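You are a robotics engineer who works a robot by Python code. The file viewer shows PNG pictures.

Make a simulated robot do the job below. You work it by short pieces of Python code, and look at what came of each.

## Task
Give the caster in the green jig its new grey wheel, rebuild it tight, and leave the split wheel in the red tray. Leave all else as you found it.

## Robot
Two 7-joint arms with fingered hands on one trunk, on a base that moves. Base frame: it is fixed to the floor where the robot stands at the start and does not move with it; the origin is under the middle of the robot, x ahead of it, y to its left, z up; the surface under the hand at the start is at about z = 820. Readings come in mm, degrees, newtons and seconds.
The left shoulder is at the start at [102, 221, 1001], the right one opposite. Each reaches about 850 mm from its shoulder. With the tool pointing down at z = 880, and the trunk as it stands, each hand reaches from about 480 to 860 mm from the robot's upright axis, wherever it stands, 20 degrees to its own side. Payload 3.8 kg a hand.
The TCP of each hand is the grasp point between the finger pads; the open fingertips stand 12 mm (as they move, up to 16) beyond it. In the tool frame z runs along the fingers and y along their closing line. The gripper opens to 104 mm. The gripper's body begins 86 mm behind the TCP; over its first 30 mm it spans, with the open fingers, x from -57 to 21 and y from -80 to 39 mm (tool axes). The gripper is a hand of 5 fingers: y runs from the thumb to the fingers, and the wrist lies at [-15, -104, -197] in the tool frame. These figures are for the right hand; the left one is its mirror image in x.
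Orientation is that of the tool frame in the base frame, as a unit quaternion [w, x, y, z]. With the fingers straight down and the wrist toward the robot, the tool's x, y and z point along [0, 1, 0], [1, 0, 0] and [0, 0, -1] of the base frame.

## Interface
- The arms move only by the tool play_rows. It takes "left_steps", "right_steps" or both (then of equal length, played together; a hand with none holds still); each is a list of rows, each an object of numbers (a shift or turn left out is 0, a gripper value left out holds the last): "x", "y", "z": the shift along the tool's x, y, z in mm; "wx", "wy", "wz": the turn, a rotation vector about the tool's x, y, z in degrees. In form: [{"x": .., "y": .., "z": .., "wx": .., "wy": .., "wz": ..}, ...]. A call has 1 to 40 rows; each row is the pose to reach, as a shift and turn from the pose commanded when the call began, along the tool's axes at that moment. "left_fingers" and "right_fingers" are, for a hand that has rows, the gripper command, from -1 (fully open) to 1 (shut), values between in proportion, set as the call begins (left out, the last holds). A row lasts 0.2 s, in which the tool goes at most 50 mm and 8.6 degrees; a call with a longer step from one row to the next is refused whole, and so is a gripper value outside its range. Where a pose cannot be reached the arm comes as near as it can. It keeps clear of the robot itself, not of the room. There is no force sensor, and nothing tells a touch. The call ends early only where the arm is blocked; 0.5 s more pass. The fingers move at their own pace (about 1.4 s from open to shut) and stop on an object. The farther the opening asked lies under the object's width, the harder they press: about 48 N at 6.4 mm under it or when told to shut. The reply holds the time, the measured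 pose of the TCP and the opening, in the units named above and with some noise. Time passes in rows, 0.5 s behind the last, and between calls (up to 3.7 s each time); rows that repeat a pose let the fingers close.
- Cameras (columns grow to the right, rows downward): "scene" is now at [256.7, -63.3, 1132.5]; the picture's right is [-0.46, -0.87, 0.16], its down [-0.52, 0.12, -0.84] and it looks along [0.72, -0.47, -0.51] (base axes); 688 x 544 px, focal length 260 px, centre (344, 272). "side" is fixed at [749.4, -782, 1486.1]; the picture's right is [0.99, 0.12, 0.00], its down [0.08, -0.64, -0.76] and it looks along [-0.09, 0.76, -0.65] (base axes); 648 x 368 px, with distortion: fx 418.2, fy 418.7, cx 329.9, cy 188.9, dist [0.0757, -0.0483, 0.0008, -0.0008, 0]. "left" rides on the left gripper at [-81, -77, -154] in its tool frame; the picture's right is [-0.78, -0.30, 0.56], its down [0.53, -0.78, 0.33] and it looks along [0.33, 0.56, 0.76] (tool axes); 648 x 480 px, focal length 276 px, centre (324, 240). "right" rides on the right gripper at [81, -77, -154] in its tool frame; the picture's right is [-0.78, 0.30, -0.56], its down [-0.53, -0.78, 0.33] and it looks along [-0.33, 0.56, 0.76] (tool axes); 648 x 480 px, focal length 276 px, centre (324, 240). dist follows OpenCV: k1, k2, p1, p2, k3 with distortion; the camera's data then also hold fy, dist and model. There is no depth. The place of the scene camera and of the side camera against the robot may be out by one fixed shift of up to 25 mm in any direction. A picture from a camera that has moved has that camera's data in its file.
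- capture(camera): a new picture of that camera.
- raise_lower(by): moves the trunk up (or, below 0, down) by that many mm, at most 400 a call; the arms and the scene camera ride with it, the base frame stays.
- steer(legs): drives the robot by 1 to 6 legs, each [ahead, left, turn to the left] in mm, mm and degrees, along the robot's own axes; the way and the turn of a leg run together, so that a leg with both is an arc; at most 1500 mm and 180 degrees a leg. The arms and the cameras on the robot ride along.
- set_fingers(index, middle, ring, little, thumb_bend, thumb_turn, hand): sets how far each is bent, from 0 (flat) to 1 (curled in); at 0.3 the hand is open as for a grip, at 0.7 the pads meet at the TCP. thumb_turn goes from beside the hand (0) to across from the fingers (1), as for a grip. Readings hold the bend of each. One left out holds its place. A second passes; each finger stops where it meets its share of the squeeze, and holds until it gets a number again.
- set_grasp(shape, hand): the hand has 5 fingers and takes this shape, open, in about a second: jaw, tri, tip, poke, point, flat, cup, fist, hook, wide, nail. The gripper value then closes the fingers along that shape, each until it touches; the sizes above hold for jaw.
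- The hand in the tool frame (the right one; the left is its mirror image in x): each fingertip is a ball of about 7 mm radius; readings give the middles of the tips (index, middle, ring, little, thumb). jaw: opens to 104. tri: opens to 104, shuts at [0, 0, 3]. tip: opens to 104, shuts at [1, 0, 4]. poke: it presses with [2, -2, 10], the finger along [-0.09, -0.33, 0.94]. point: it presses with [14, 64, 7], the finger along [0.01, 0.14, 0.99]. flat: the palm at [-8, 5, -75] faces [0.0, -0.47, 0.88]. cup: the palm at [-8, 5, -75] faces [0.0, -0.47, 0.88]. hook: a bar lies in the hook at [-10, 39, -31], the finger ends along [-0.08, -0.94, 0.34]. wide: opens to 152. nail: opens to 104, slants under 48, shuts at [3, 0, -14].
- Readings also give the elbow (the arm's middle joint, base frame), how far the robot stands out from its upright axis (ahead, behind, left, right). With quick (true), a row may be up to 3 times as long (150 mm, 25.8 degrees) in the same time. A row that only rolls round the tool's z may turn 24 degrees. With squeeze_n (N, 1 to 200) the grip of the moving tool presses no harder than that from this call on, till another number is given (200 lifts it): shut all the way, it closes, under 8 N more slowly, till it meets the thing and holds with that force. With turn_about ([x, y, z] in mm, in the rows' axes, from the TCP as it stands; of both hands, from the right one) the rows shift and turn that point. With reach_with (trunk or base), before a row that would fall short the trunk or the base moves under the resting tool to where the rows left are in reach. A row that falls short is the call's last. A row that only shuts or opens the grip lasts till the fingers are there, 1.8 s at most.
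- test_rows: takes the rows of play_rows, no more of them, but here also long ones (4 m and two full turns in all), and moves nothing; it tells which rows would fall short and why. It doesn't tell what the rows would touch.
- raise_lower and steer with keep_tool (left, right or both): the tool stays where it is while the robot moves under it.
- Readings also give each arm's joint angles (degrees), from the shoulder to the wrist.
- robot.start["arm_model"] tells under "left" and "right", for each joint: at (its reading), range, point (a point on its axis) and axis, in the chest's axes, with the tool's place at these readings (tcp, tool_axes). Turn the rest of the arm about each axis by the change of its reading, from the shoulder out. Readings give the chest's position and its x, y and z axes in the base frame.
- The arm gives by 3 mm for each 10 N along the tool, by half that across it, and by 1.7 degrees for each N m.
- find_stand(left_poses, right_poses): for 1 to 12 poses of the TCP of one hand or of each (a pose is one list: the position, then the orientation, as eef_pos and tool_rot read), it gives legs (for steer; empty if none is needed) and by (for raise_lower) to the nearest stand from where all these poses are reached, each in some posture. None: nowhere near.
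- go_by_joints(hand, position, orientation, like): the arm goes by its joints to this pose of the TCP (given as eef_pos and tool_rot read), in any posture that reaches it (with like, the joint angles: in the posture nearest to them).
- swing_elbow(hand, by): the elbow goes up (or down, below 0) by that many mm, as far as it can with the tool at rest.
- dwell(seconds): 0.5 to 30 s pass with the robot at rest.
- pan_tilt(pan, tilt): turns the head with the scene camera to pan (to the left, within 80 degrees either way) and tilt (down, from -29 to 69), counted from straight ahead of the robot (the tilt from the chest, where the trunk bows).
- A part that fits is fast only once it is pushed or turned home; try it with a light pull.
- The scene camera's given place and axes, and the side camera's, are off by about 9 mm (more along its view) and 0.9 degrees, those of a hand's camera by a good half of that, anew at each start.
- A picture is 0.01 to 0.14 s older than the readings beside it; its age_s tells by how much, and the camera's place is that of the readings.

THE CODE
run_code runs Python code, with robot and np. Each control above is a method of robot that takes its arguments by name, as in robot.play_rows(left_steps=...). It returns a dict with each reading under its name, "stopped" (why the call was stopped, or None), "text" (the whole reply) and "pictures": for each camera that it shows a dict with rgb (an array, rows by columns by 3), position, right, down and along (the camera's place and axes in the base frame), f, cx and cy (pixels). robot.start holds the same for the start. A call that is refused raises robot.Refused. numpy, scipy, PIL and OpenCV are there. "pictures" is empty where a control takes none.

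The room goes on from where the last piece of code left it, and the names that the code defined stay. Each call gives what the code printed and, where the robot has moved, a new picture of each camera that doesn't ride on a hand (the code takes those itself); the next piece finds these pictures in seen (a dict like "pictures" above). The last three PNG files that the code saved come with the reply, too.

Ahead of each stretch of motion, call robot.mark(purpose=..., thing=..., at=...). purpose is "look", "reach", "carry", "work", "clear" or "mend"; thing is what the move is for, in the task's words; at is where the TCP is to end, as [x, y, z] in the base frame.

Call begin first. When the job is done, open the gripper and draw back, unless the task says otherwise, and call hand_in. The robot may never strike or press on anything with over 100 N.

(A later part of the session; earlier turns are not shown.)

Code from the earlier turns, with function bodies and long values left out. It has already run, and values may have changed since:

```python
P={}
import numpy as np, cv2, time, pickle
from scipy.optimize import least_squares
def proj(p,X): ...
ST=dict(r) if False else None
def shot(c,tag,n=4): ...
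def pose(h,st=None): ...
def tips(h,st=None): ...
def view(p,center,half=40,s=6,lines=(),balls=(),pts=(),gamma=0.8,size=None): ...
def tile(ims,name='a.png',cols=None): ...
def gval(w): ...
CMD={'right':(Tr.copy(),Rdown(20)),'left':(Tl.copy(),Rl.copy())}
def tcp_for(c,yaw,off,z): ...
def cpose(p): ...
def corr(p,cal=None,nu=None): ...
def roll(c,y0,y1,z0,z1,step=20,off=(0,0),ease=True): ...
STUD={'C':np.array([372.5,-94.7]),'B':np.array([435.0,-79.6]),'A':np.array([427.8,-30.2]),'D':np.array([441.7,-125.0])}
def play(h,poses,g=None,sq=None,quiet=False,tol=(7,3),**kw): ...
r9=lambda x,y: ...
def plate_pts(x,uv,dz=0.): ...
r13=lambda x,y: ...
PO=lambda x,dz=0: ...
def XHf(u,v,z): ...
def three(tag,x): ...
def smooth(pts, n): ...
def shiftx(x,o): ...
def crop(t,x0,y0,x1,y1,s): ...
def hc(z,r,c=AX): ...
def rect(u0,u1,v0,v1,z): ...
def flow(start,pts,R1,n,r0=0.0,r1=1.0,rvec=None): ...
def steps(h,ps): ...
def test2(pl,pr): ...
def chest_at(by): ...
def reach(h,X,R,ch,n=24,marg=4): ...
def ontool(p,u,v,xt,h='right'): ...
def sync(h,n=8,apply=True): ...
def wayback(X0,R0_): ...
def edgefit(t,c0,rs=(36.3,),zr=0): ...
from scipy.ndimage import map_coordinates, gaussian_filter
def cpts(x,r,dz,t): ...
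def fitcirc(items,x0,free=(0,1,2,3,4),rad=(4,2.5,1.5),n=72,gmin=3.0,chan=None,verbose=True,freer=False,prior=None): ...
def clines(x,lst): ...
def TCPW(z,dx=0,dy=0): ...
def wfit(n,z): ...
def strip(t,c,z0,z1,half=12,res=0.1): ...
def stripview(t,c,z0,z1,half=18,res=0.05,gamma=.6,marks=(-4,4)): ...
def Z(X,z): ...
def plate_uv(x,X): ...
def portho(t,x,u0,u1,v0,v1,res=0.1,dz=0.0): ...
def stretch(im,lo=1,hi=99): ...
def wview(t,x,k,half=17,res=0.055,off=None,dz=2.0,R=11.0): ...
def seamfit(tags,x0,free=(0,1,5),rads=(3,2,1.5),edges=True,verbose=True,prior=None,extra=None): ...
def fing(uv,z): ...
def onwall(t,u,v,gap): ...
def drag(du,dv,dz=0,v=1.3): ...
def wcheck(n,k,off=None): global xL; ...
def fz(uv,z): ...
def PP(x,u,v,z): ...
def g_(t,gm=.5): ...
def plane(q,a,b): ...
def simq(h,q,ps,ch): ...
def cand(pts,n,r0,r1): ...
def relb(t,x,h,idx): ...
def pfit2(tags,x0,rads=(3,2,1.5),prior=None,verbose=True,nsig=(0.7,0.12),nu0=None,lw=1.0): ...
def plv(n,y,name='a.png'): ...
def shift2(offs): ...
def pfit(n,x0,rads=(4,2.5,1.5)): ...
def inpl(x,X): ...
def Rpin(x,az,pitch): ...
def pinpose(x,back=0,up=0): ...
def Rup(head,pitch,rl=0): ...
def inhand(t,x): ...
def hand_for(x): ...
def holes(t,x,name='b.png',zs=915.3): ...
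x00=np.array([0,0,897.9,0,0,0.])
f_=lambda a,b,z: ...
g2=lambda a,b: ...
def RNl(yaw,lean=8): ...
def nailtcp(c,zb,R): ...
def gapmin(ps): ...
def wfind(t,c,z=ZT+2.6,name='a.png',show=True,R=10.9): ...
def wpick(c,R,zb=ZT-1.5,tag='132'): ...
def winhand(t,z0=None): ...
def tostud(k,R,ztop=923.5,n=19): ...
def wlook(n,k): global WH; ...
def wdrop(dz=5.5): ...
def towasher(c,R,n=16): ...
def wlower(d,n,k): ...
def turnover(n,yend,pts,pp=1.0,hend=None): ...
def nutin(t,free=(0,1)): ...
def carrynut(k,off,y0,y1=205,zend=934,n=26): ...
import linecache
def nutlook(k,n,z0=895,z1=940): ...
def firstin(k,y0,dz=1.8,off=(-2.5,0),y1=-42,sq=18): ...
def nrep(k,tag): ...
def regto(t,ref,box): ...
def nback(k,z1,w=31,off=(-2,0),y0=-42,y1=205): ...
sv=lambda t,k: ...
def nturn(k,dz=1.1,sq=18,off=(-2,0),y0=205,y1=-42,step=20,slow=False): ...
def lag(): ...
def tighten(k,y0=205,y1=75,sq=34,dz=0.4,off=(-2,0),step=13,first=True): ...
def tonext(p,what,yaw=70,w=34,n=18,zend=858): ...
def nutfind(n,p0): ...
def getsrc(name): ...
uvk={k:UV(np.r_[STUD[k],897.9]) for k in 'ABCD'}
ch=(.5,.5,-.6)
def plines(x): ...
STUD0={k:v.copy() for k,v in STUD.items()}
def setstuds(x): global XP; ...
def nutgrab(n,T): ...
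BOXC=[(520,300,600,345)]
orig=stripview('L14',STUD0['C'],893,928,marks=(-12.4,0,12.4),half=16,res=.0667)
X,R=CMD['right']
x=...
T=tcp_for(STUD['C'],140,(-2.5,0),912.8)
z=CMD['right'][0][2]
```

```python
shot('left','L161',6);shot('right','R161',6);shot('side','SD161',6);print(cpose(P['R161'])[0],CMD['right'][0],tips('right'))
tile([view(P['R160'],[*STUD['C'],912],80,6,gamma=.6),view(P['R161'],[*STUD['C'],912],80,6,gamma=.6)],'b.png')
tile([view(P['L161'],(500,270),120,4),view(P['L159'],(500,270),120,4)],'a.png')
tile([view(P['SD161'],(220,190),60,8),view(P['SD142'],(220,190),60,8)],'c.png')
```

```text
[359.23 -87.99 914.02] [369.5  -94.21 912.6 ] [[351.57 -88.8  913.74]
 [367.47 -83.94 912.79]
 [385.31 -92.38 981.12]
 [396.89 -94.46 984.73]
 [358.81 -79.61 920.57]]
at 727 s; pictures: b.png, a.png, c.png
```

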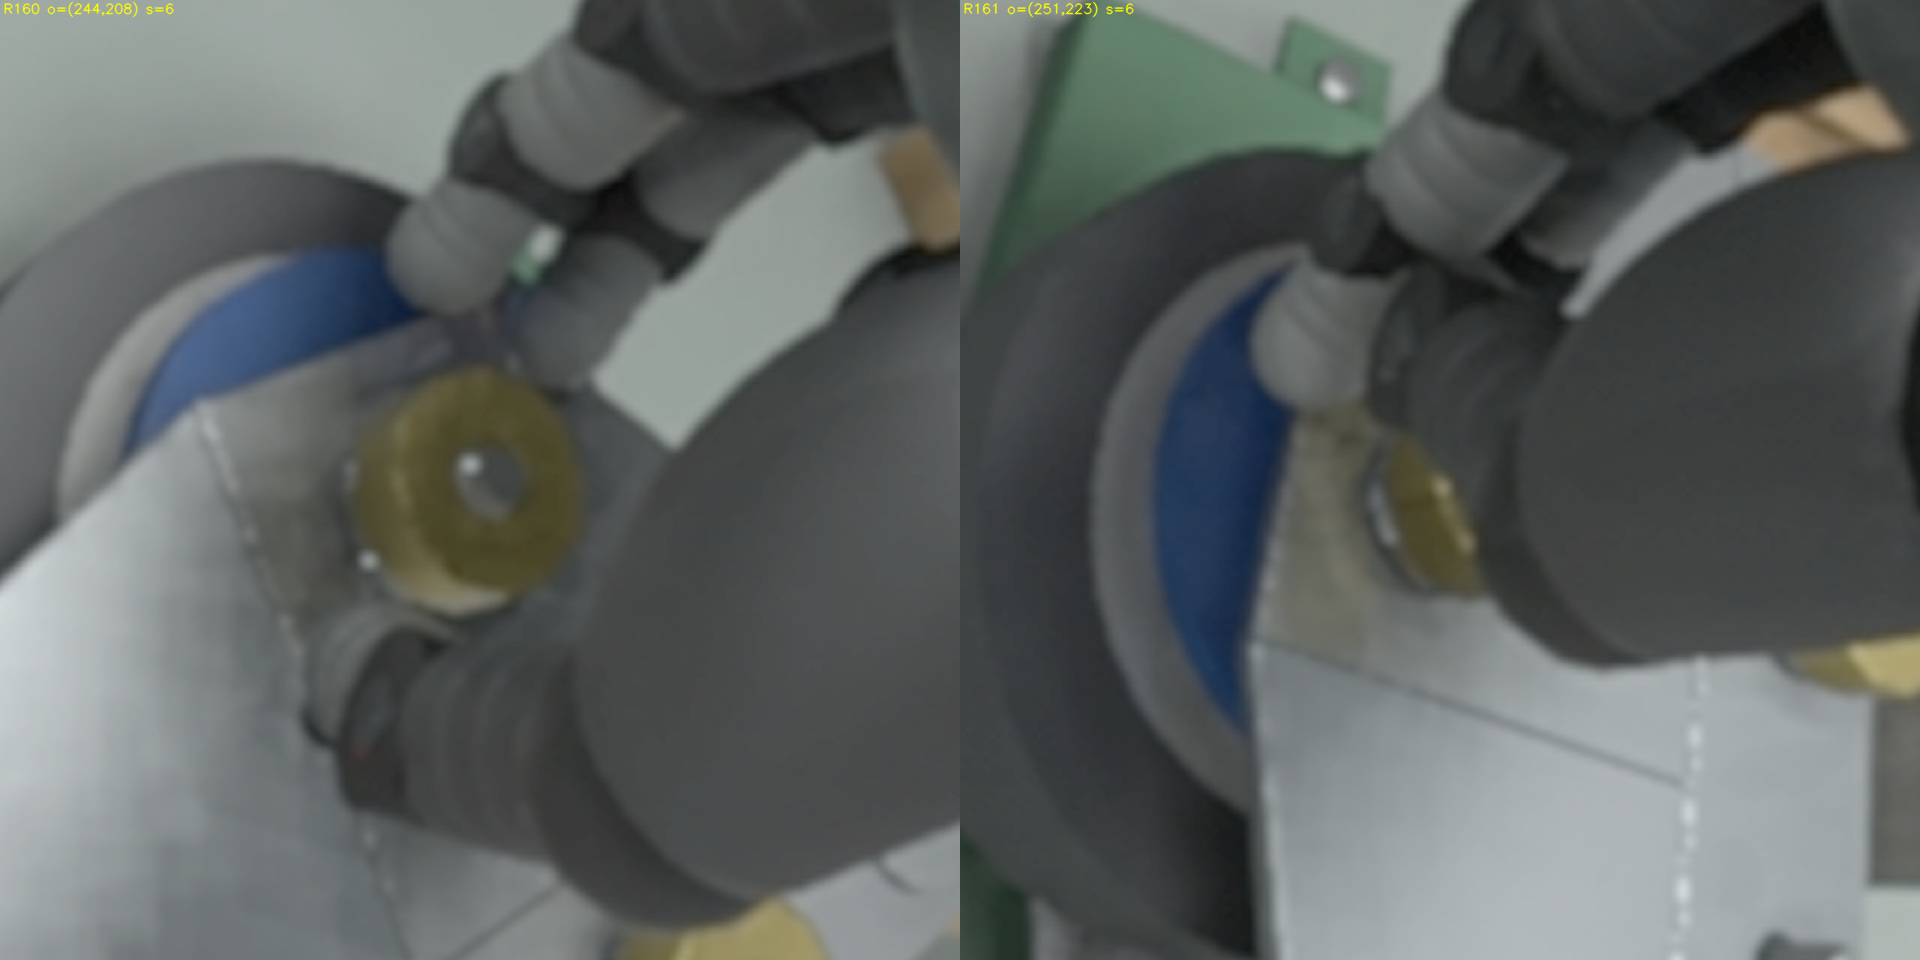

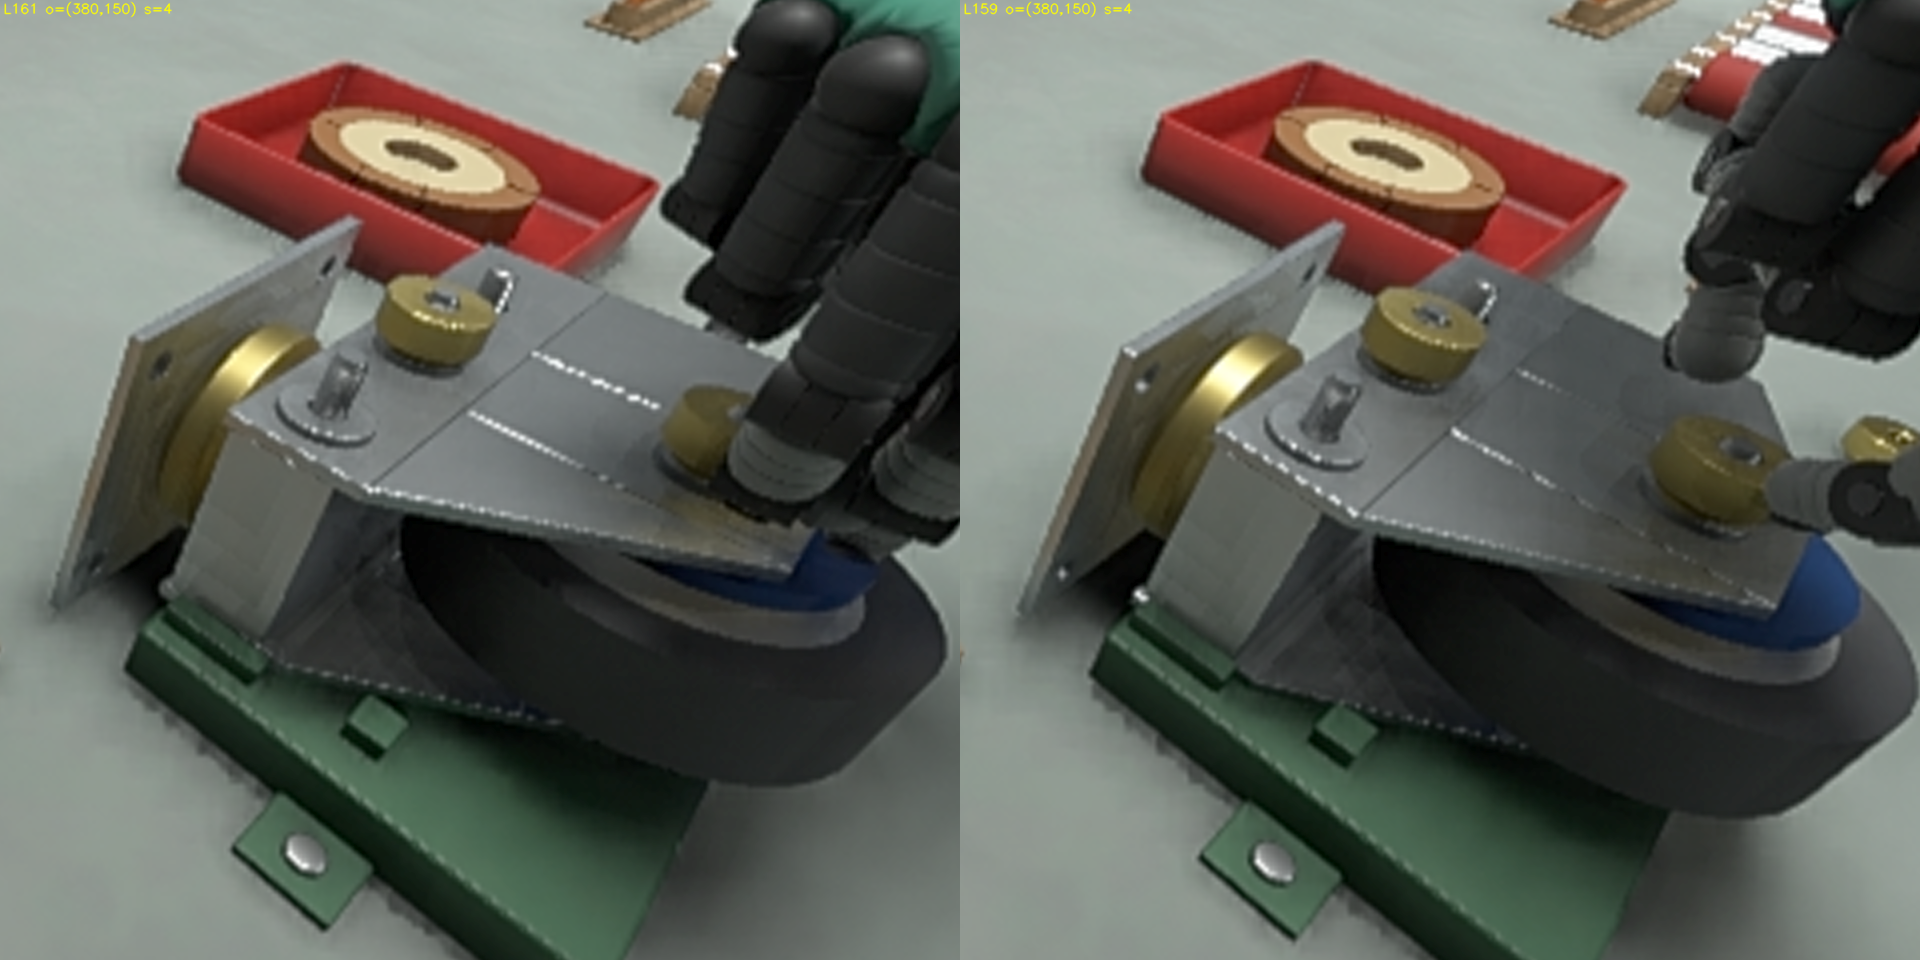

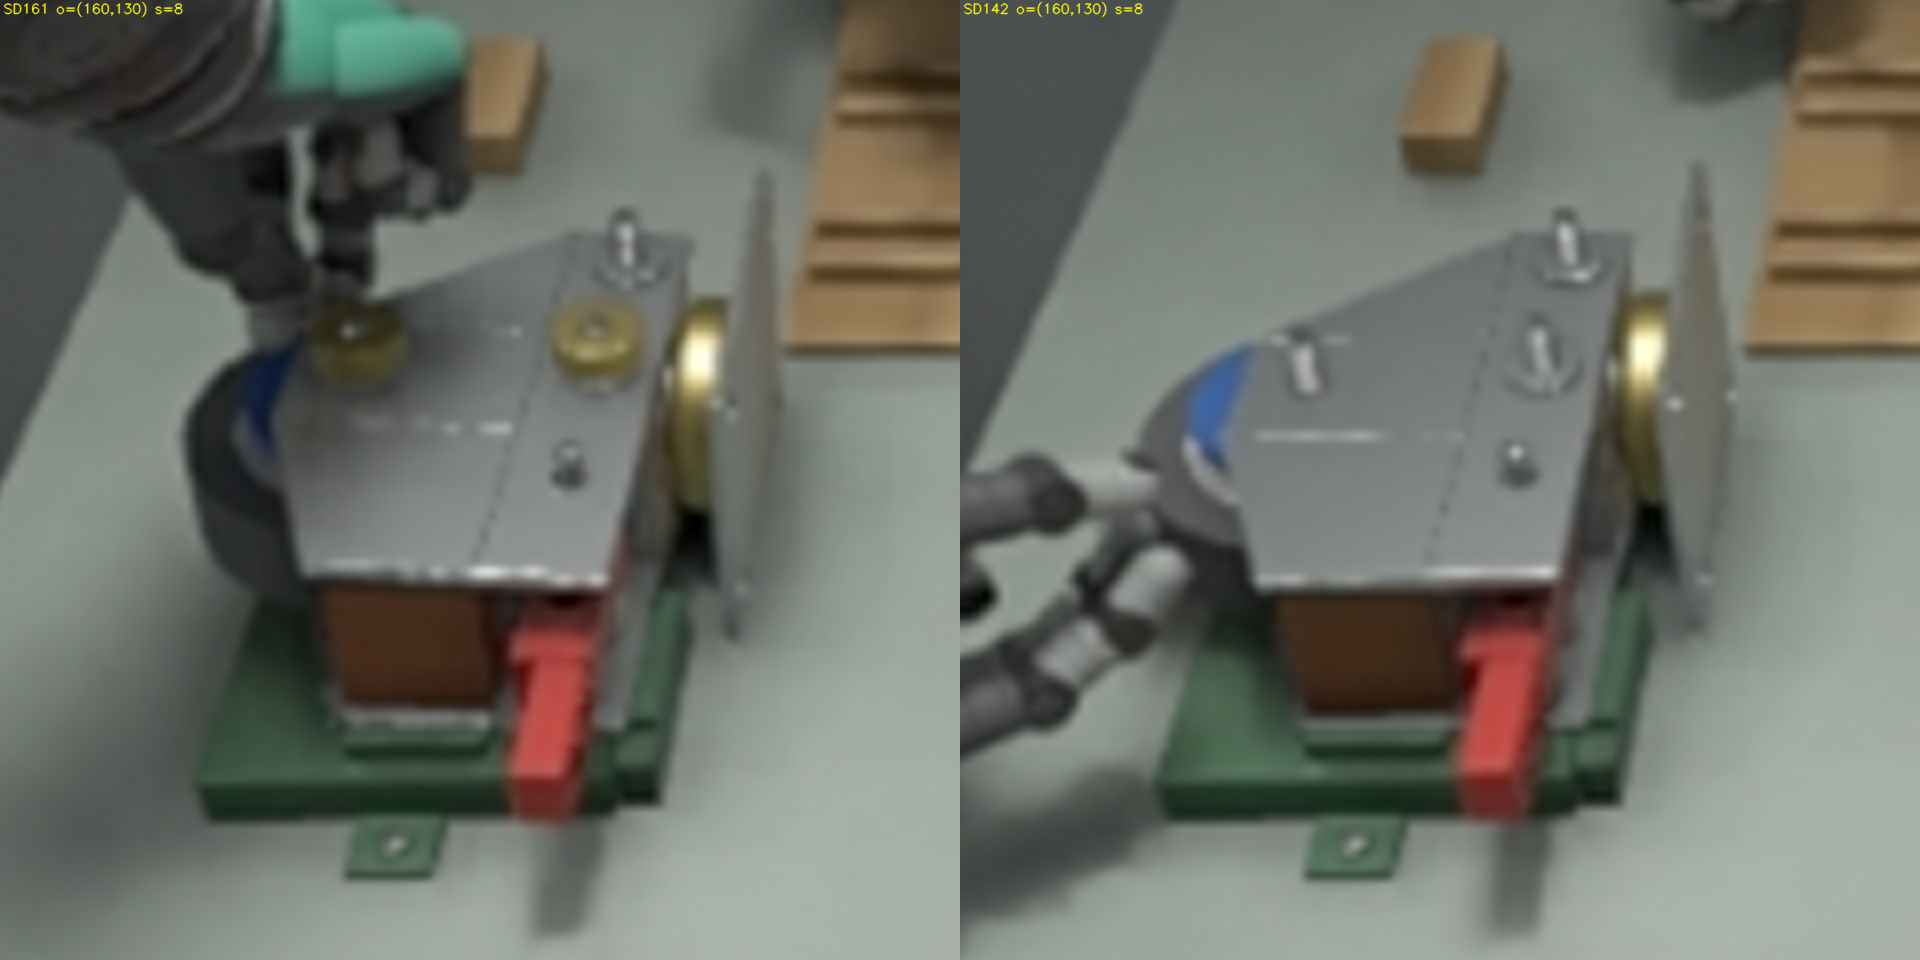

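```python
robot.mark(purpose='mend',thing='caster tipped by the slipped fingers: ease off so that it settles in its jig',at=[352,-84,935])
X,R=CMD['right']
pts=[(366.5,-92.5,913.2),(363,-90.5,914),(359.5,-88.5,914.5),(356.5,-86.8,915),(354,-85.3,915.5),(352,-84.2,916.5),(351,-83.6,919),(351,-83.6,924),(352,-84.5,931),(354,-86,936)]
play('right',[(np.array(p,float),R) for p in pts],sq=10)
shot('left','L162',6);shot('right','R162',6);shot('side','SD162',6)
x=seamfit(['R162','L162'],XP,rads=(4,3,2,1.5));x=seamfit(['R162','L162'],x,free=(0,1,2,3,4,5),rads=(3,2,1.5));print([plate_pts(x,np.array(uvk[k][:2]))[0].round(1).tolist() for k in 'ABCD'])
tile([view(P['R162'],[400,-90,900],120,4,lines=plines(x)),view(P['L162'],(500,270),120,4,lines=plines(x))],'a.png')
tile([view(P['SD162'],(220,190),60,8),view(P['SD142'],(220,190),60,8)],'c.png')
```

```text
right t 729.5 pos [352.7 -84.9 936.6] yaw 88.2 err [-1.3  1.1  0.6] [ 0.34 -0.24  0.17] w 0.0 
plate ['R162', 'L162'] [ -0.95   0.74 897.9    0.     0.    -1.44] n [19, 14, 4, 25, 11, 1, 18, 8, 47, 43, 25, 15, 6] med 0.20
plate ['R162', 'L162'] [ -0.67   0.21 899.68   0.21   1.16  -1.02] n [19, 23, 14, 25, 11, 1, 13, 14, 47, 44, 25, 20, 13] med 0.20
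[[428.9, -30.6, 901.0], [435.1, -79.6, 900.0], [372.6, -94.0, 899.7], [441.3, -125.5, 899.1]]
at 730 s; pictures: scene, side, a.png, c.png
```

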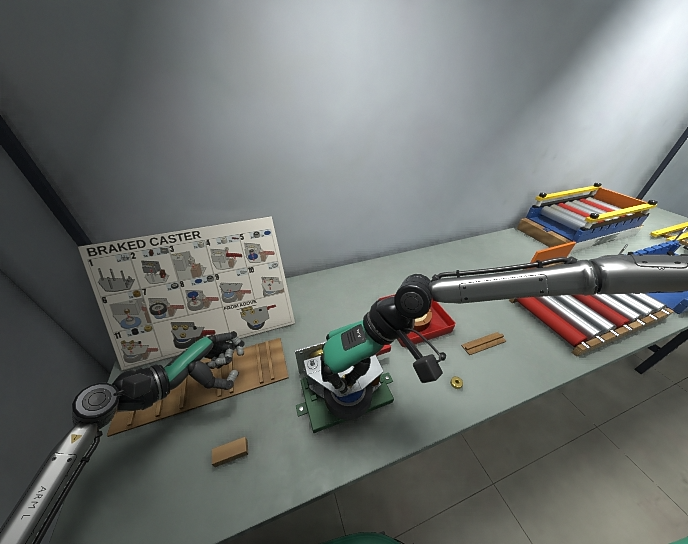

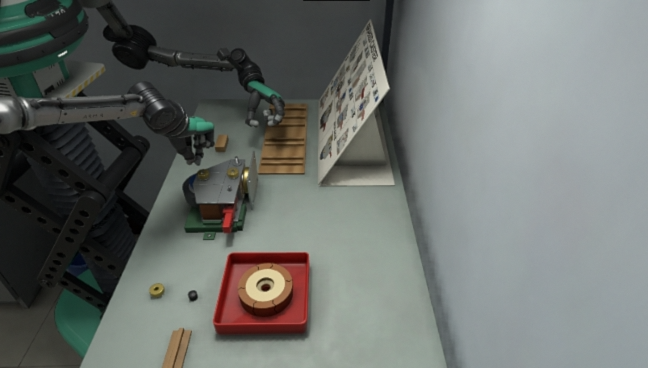

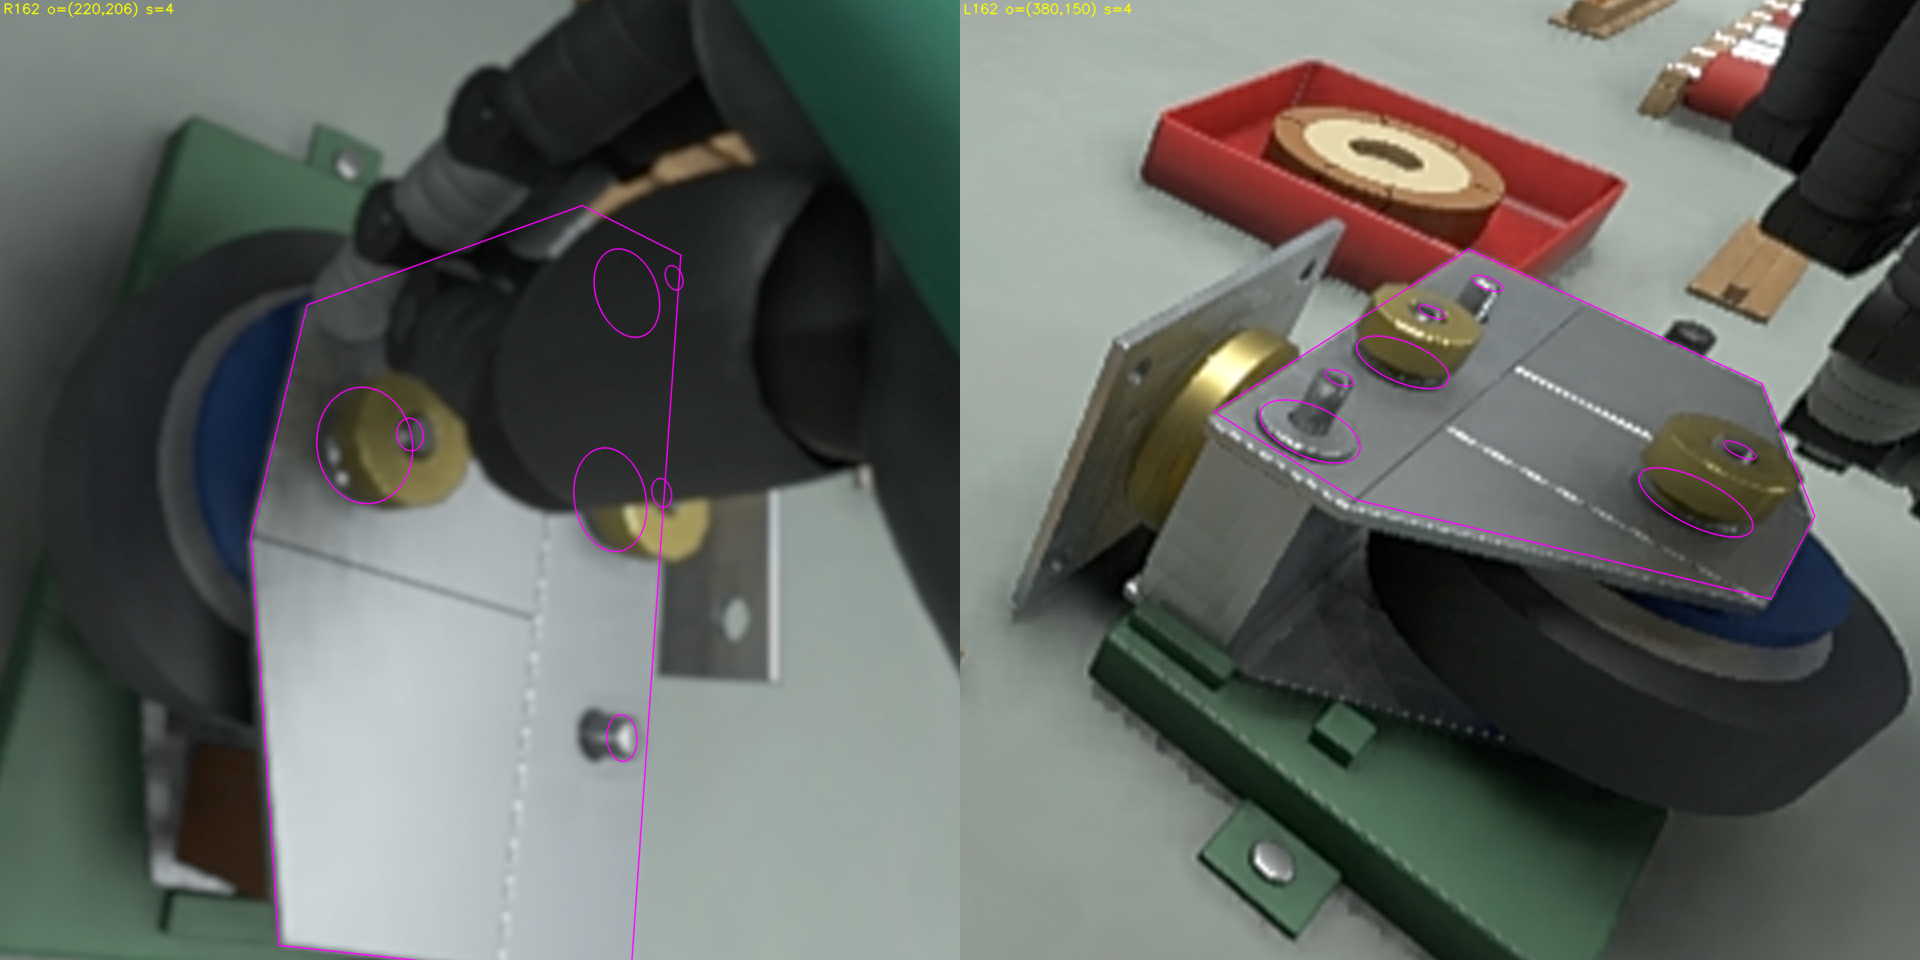

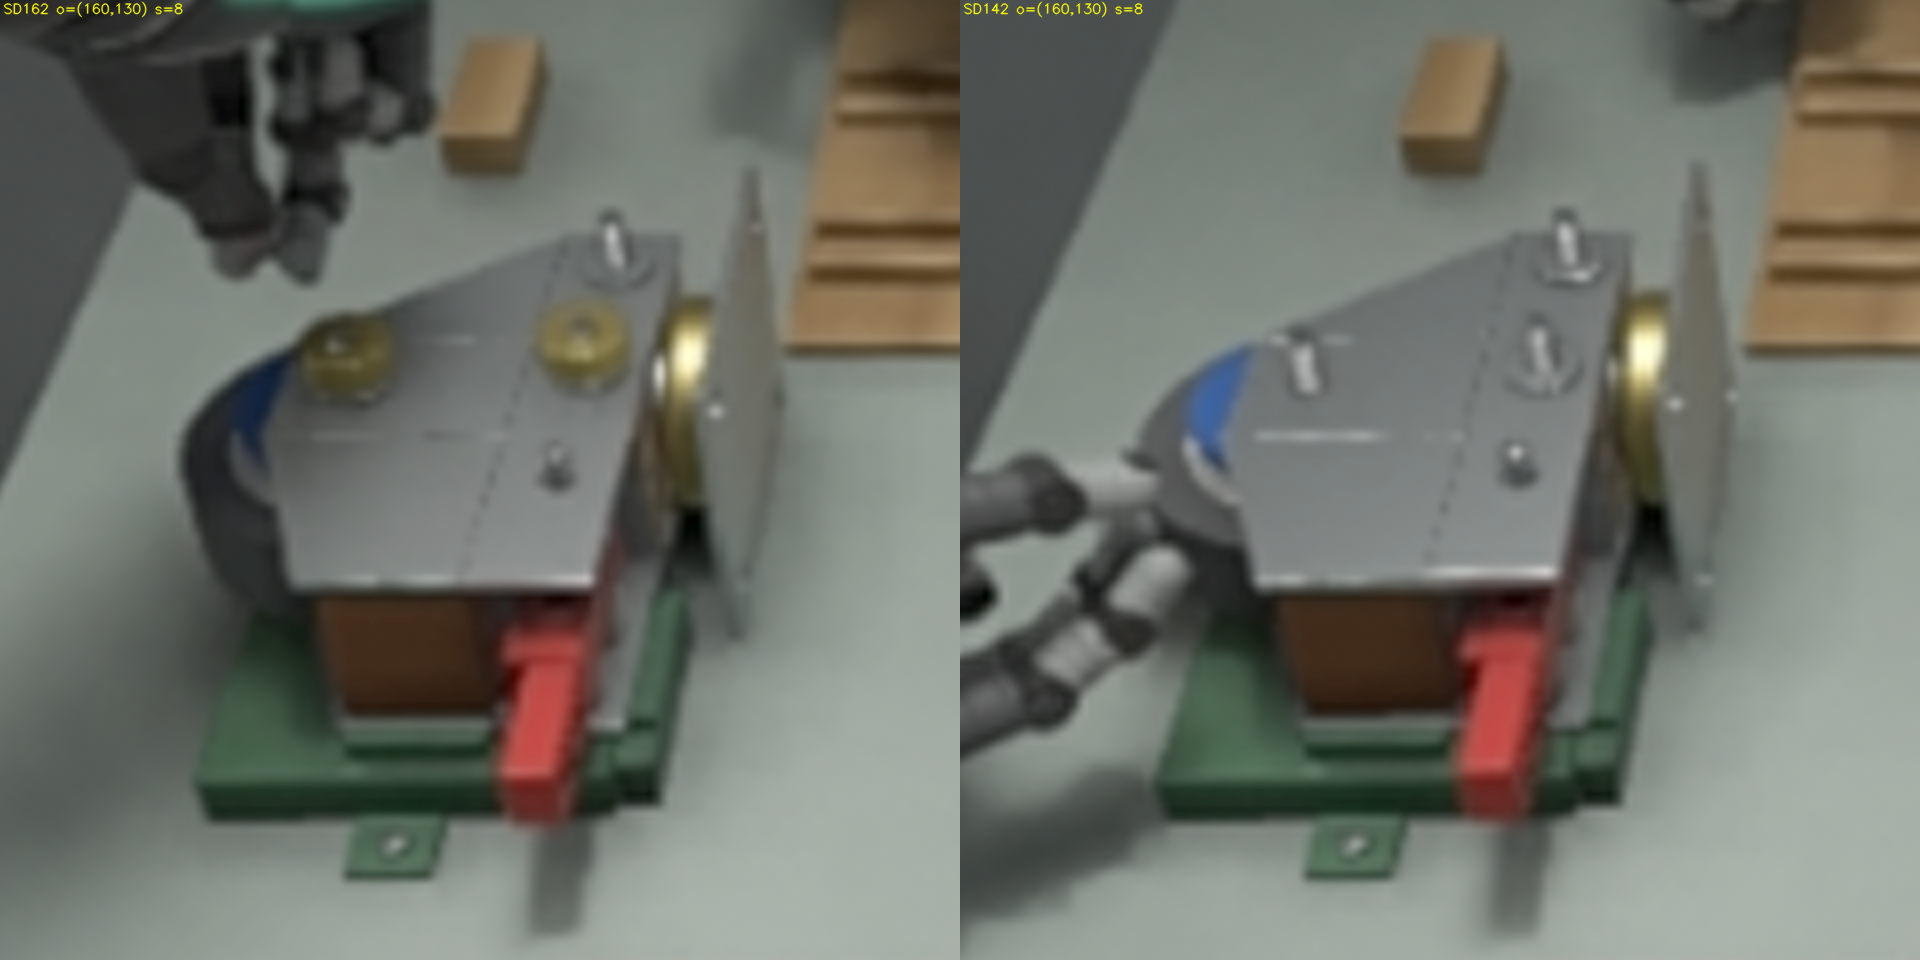

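```python
def topview(t,c,z=914.3,half=16,res=.0667,chan=None):
    q=corr(P[t]);s=np.arange(-half,half,res);U,V=np.meshgrid(s,s)
    pts=np.c_[(c[0]-V).ravel(),(c[1]-U).ravel(),np.full(U.size,z)];uv=(proj(q,pts)-.5).astype(np.float32).reshape(*U.shape,2)
    return cv2.remap(P[t]['rgb'],uv[...,0],uv[...,1],cv2.INTER_CUBIC)
def facets(t,c,z=914.3,show=True,N=12):
    x=fitcirc([(t,12.2,0,0),(t,3.4,0,-1)],[*c,z,0,0],free=(0,1),chan=ch,rad=(4,2.5,1.5),verbose=False)
    q=corr(P[t]);im=P[t]['rgb'].astype(float);G=gaussian_filter(im@np.array(ch),0.4)
    th=np.radians(np.arange(0,360,2.));rr=np.arange(10.2,14.4,.05)
    pts=np.c_[(x[0]+np.cos(th)[:,None]*rr).ravel(),(x[1]+np.sin(th)[:,None]*rr).ravel(),np.full(len(th)*len(rr),z)]
    uv=proj(q,pts)-.5;v=map_coordinates(G,[uv[:,1],uv[:,0]],order=3).reshape(len(th),-1)
    g=v[:,:-10]-v[:,10:];k=g.argmax(1);r=rr[5:-5][k];ok=(g.max(1)>3.0)&(k>0)&(k<g.shape[1]-1)
    A=np.c_[np.ones(len(th)),np.cos(th),np.sin(th),np.cos(2*th),np.sin(2*th),np.cos(N*th),np.sin(N*th)]
    s=least_squares(lambda p:(A@p-r)[ok],[12.2,0,0,0,0,0,0],loss='cauchy',f_scale=.15).x
    amp=np.hypot(s[5],s[6]);phs=np.degrees(np.arctan2(s[6],s[5]))/N%(360/N)
    print(t,'c',x[:2].round(1),'n',ok.sum(),'r %.2f amp %.3f corner at %.1f'%(s[0],amp,phs))
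    o=topview(t,x[:2],z);o=np.ascontiguousarray((255*(o/255.)**.6).astype(np.uint8));cv2.putText(o,t,(5,15),0,.5,(255,255,0),1)
    for a in np.radians(phs+np.arange(N)*360/N):
        f=lambda R_:(int((16-R_*np.sin(a))/.0667),int((16-R_*np.cos(a))/.0667))
        cv2.line(o,f(13.6),f(15),(255,0,255),1)
    return o
ims=[facets(t,c) for t,c in(('R14',STUD0['C']),('oC5R',(372.2,-93.5)),('R159',(371.5,-94)),('R160',(371.5,-94)),('R162',(372.5,-94)),('apB',STUD0['B']),('R159',(434.8,-79.6)),('oB5R',(435.5,-79.5)))]
tile(ims,'a.png',cols=4)
```

```text
R14 c [373.4 -93.5] n 180 r 12.03 amp 0.140 corner at 7.5
oC5R c [371.7 -93. ] n 121 r 12.67 amp 0.138 corner at 16.5
R159 c [371.4 -93.9] n 70 r 12.61 amp 0.214 corner at 23.4
R160 c [371.6 -93.9] n 77 r 12.63 amp 0.154 corner at 20.3
R162 c [373.9 -93.4] n 144 r 12.02 amp 0.129 corner at 19.2
apB c [434.6 -78.9] n 120 r 11.83 amp 0.083 corner at 10.5
R159 c [435.1 -79.7] n 129 r 12.12 amp 0.145 corner at 22.7
oB5R c [435.1 -80.2] n 82 r 12.66 amp 0.175 corner at 19.5
at 730 s; pictures: a.png
```

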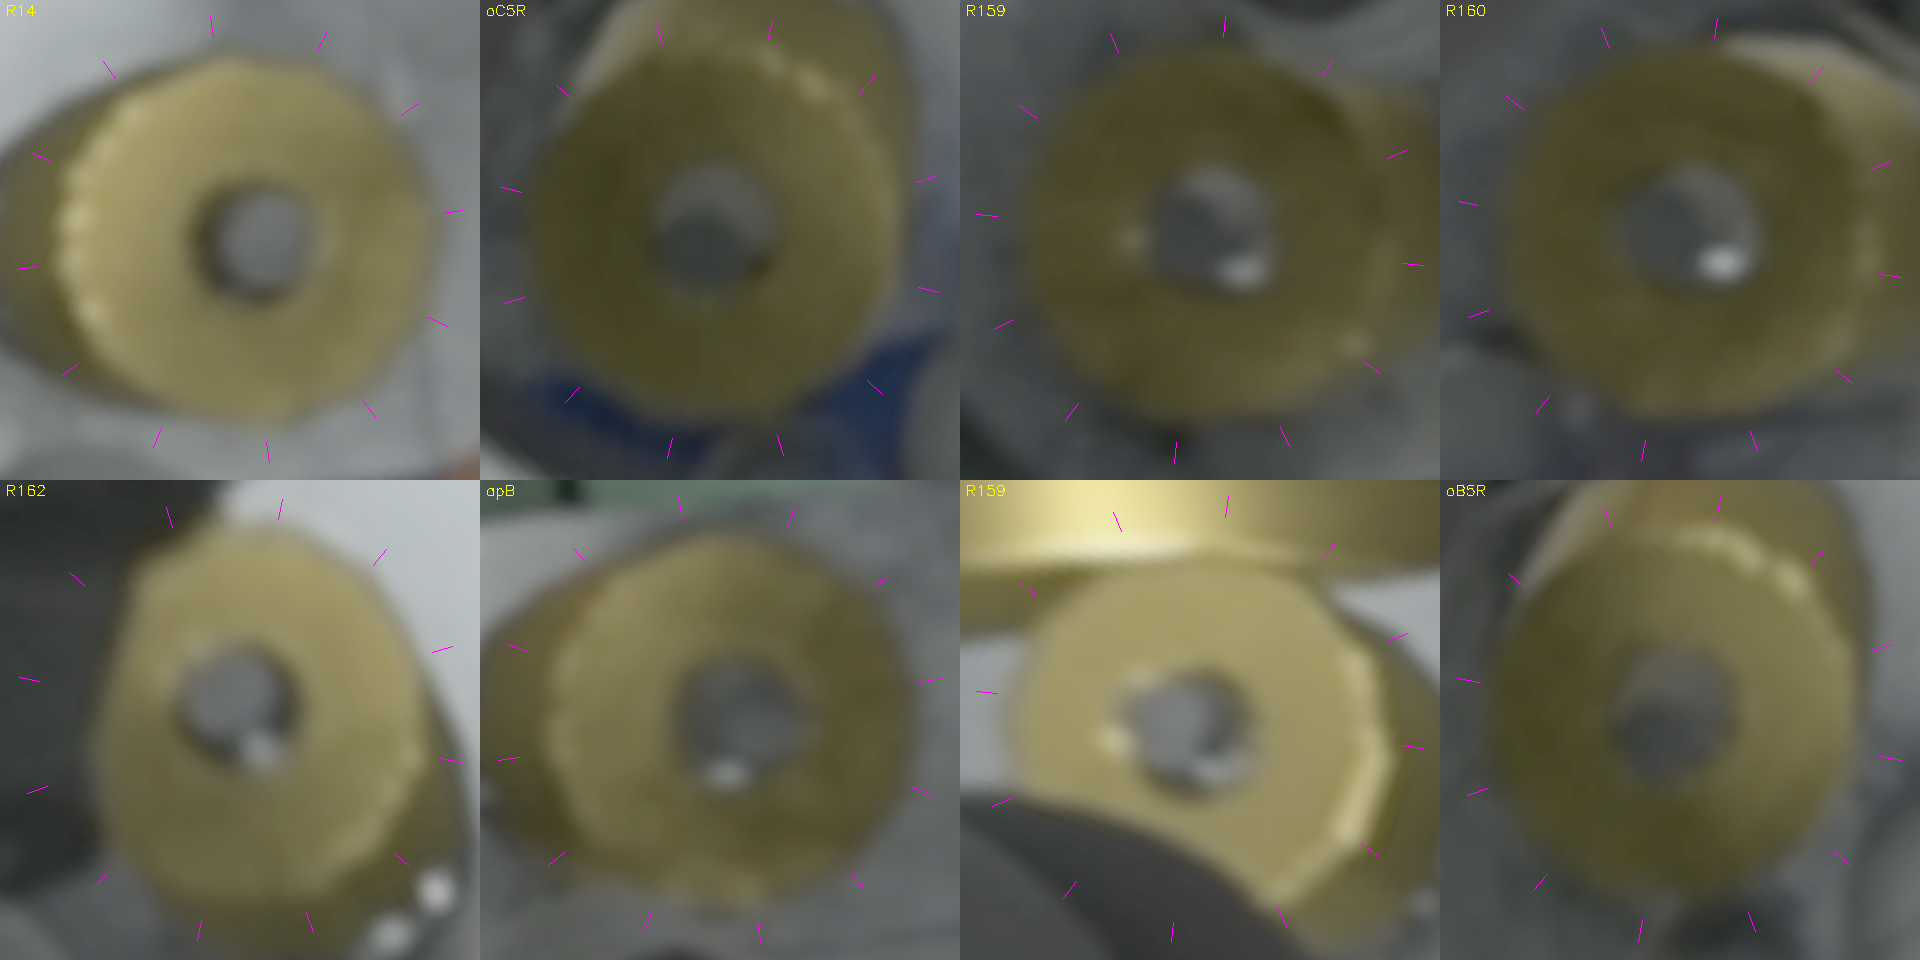

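```python
def prof(t,c,lat=3.0):
    im,s,zs,nrm=strip(t,c,890,922,8,0.05);im=im.astype(float);m=np.abs(s)<lat
    return zs,im[:,m].mean(1)
import matplotlib;matplotlib.use('Agg');import matplotlib.pyplot as plt
print([t for t in P if t.startswith('L1') and len(t)<=3],[ (t,pose('left',P[t]['st'])[0].round().tolist()) for t in('L12','L14','L15','L16','L10','L9') if t in P])
x=seamfit(['L162'],XP,rads=(3,2,1.5));c162={k:plate_pts(x,np.array(uvk[k][:2]))[0][:2] for k in 'ABC'}
x=seamfit(['L14'],x00,rads=(3,2,1.5));c14={k:plate_pts(x,np.array(uvk[k][:2]))[0][:2] for k in 'ABC'}
x=seamfit(['L154'],[-2.2,1.3,897.9,0,0,-2],rads=(2,1.5));c154={k:plate_pts(x,np.array(uvk[k][:2]))[0][:2] for k in 'ABC'}
sv2=lambda t,c:stripview(t,c,890,922,marks=(-12.4,0,12.4),half=16,res=.0667)
tile([sv2('L14',c14['B']),sv2('L154',c154['B']),sv2('L162',c162['B']),sv2('L14',c14['A']),sv2('L14',c14['C']),sv2('L162',c162['C']),sv2('L159',STUD['C']),sv2('L162',c162['A'])],'a.png',cols=4)
```

```text
Traceback (most recent call last):
  File "code285", line 4, in <module>
    import matplotlib;matplotlib.use('Agg');import matplotlib.pyplot as plt
    ^^^^^^^^^^^^^^^^^
ModuleNotFoundError: No module named 'matplotlib'
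at 730 s; pictures: none, as the robot has not moved
```

```python
x=seamfit(['L162'],XP,rads=(3,2,1.5));c162={k:plate_pts(x,np.array(uvk[k][:2]))[0][:2] for k in 'ABC'}
x=seamfit(['L14'],x00,rads=(3,2,1.5));c14={k:plate_pts(x,np.array(uvk[k][:2]))[0][:2] for k in 'ABC'}
x=seamfit(['L154'],[-2.2,1.3,897.9,0,0,-2],rads=(2,1.5));c154={k:plate_pts(x,np.array(uvk[k][:2]))[0][:2] for k in 'ABC'}
sv2=lambda t,c:stripview(t,c,890,922,marks=(-12.4,0,12.4),half=16,res=.0667)
tile([sv2('L14',c14['B']),sv2('L154',c154['B']),sv2('L162',c162['B']),sv2('L14',c14['A']),sv2('L14',c14['C']),sv2('L162',c162['C']),sv2('L159',STUD['C']),sv2('L162',c162['A'])],'a.png',cols=4)
```

```text
plate ['L162'] [ -0.48   0.7  897.9    0.     0.    -1.51] n [13, 3, 47, 40, 25, 17, 7] med 0.17
plate ['L14'] [ -0.71   1.27 897.9    0.     0.    -0.29] n [19, 12, 47, 34, 20, 3, 1] med 0.17
plate ['L154'] [ -2.21   1.28 897.9    0.     0.    -2.07] n [19, 16, 47, 45, 23, 2] med 0.19
at 730 s; pictures: a.png
```

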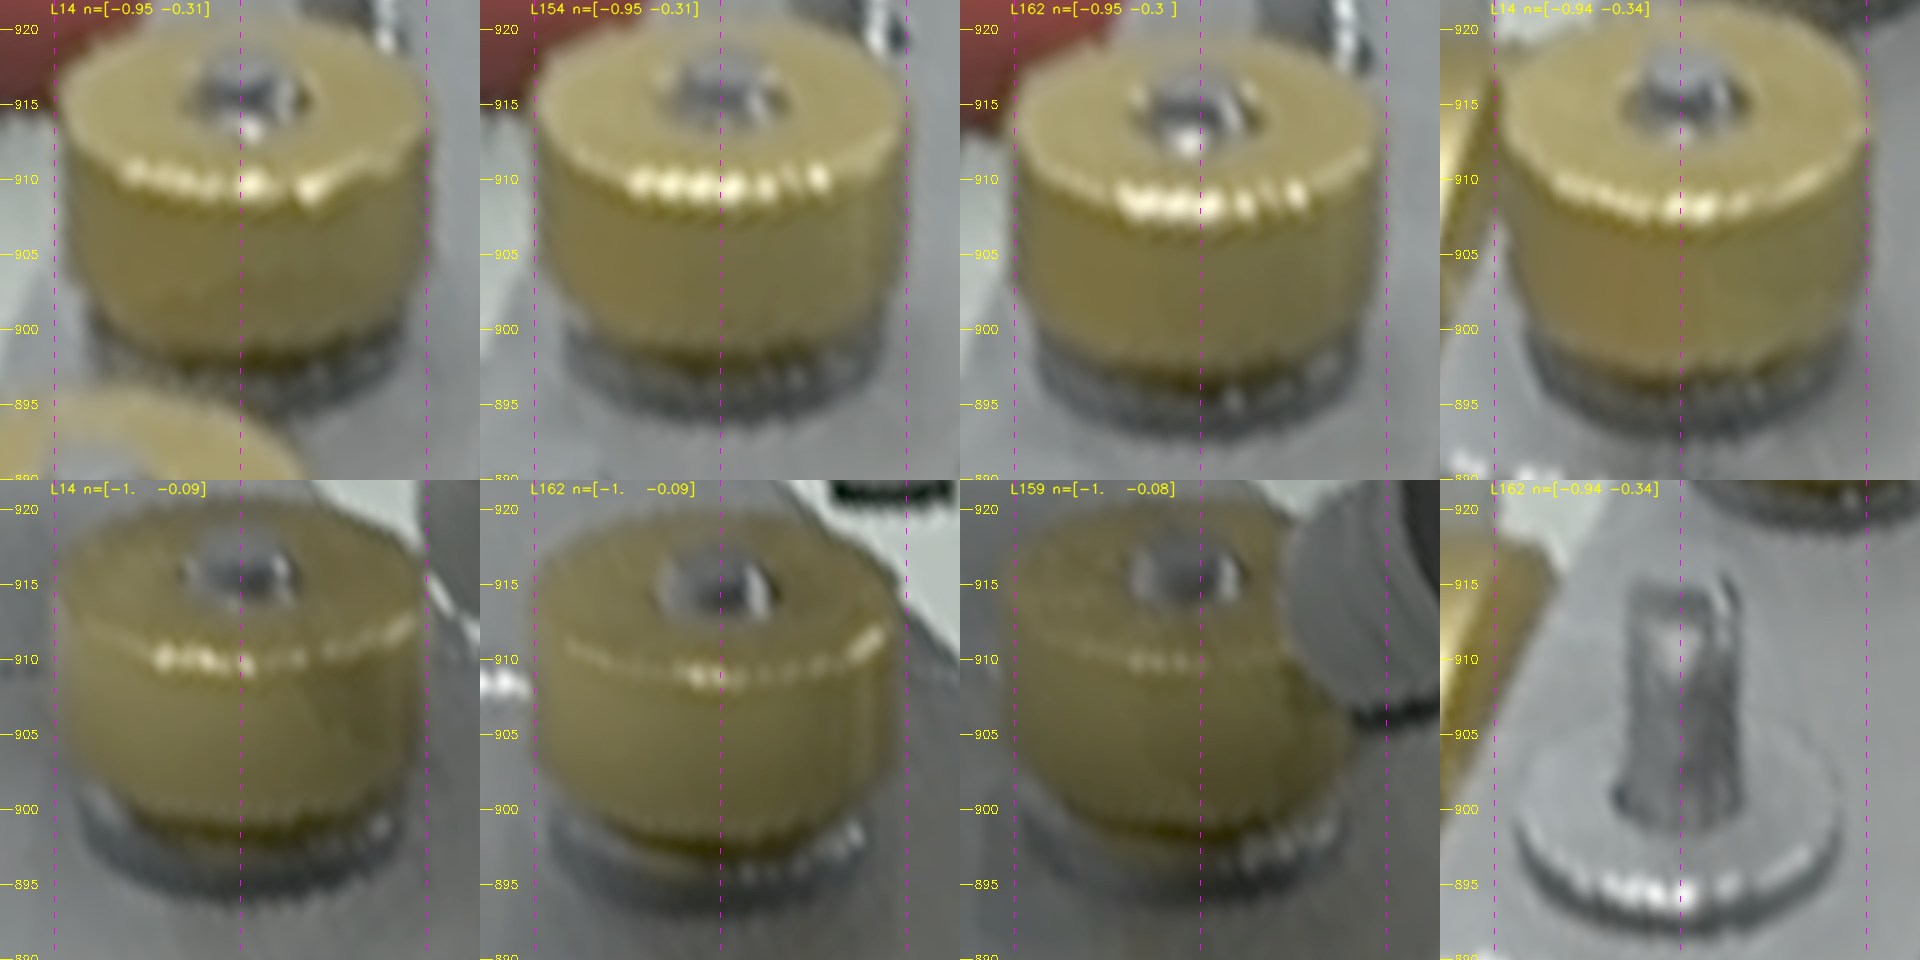

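```python
for t in['R14','R15','R16','R17','R18','R19','R20']:
    s=P[t]['st'];X,R=pose('right',s);print(t,s['time'],X,round(np.degrees(np.arctan2(R[1,1],R[0,1])),1),np.array(s['right_fingertips'])[[0,1,4]].tolist())
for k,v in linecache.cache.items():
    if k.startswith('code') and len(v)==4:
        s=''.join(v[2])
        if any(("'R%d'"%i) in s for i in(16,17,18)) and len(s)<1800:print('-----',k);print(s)
ims=[facets(t,STUD0['C']) for t in('R14','R15','R16','R17','R18')]
```

```text
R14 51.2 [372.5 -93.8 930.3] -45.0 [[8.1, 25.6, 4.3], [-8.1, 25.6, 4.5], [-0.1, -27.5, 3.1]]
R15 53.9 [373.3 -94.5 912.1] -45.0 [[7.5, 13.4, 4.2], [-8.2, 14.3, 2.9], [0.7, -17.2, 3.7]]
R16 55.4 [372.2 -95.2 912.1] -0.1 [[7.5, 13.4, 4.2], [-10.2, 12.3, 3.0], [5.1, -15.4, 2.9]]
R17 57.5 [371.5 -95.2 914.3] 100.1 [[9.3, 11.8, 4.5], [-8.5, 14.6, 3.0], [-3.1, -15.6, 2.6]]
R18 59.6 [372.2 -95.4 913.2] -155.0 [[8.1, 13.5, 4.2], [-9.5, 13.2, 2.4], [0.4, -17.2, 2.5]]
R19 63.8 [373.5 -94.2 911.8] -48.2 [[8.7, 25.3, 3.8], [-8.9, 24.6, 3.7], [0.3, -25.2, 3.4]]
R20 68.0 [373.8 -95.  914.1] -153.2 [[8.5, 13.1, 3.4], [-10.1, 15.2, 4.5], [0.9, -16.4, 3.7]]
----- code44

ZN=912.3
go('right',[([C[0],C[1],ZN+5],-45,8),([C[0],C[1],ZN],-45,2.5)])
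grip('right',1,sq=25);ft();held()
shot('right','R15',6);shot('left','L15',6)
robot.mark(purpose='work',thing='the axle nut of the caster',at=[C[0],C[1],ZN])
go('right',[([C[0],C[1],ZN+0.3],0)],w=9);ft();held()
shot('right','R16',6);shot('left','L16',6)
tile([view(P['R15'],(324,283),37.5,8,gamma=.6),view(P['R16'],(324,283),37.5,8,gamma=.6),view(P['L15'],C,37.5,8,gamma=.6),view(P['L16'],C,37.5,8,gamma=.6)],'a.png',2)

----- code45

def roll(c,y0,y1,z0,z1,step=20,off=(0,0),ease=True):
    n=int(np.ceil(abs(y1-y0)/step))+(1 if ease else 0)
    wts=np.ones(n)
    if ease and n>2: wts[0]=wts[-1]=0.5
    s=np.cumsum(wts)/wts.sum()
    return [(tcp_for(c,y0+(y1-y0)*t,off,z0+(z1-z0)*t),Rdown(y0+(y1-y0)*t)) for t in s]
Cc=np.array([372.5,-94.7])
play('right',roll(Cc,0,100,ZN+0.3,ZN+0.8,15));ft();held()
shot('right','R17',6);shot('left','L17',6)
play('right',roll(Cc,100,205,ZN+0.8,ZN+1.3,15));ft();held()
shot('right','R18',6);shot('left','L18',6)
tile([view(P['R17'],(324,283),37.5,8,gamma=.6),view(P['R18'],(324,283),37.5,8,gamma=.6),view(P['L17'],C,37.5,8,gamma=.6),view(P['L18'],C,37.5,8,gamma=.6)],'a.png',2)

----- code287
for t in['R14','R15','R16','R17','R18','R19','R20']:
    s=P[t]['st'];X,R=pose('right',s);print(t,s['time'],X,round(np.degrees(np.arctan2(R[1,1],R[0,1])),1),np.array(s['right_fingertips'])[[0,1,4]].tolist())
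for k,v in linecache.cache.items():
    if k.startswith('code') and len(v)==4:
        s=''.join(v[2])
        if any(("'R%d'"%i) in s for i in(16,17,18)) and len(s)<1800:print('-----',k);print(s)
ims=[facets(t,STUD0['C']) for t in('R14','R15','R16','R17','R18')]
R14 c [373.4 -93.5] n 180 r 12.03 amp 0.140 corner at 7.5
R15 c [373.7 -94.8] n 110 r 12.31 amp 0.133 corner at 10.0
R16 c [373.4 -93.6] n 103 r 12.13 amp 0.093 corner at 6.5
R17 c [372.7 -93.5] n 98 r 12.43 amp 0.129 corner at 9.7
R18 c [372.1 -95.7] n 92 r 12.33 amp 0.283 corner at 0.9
at 730 s; pictures: none, as the robot has not moved
```

```python
X,R=CMD['right'];T=tcp_for([360.3,-346.5],70,(-2.4,0),858)
robot.mark(purpose='reach',thing='brass nut for the left stud',at=[round(T[0],1),round(T[1],1),835])
ps=flow(CMD['right'],[X+[0,-15,14],[357,-220,950],[T[0],T[1]+20,925],[T[0],T[1],885],T],70,17,0.1,0.9)
print(steps('right',ps));play('right',ps,g=gval(34))
x,im=nutfind('163',(360.3,-346.5));shot('left','L163',6);shot('scene','S163',6)
for tg in(['L163'],['S163'],['L163','S163','R162']):
    xx=seamfit(tg,[-0.8,0.7,897.9,0,0,-1.45],rads=(2.5,1.5));print([plate_pts(xx,np.array(uvk[k][:2]))[0][:2].round(1).tolist() for k in 'ABCD'])
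tile([im,view(P['S163'],[405,-90,900],60,8,lines=plines(xx))],'a.png')
```

```text
(np.float64(33.8), np.float64(1.7))
right t 733.2 pos [ 356.6 -345.3  854.8] yaw 70.2 err [-1.44  0.38 -3.2 ] [ 0.45 -0.08  0.19] w 34.5 
circ [ 359.79 -346.86  834.7     0.      0.      0.  ] n [66, 72] med res 0.34
[ 359.79 -346.86  834.7     0.      0.      0.  ] [ 356.6 -345.3  854.8] [ 357.02 -345.08  855.76] [ 358.04 -345.68  858.  ]
plate ['L163'] [ -0.5   0.6 897.9   0.    0.   -1.5] n [18, 11, 47, 41, 25, 18, 13] med 0.20
[[429.9, -31.2], [435.6, -80.2], [373.0, -94.1], [441.4, -126.2]]
plate ['S163'] [ -0.42   1.88 897.9    0.     0.    -1.55] n [19, 19, 44, 44, 25] med 0.17
[[431.2, -31.1], [436.9, -80.2], [374.3, -94.0], [442.6, -126.2]]
plate ['L163', 'S163', 'R162'] [ -0.87   0.71 897.9    0.     0.    -1.37] n [19, 12, 47, 41, 25, 14, 13, 19, 19, 45, 44, 25, 19, 15, 4, 25, 10, 1] med 0.30
[[429.8, -30.7], [435.6, -79.7], [373.1, -93.7], [441.5, -125.7]]
at 733 s; pictures: scene, side, a.png
```

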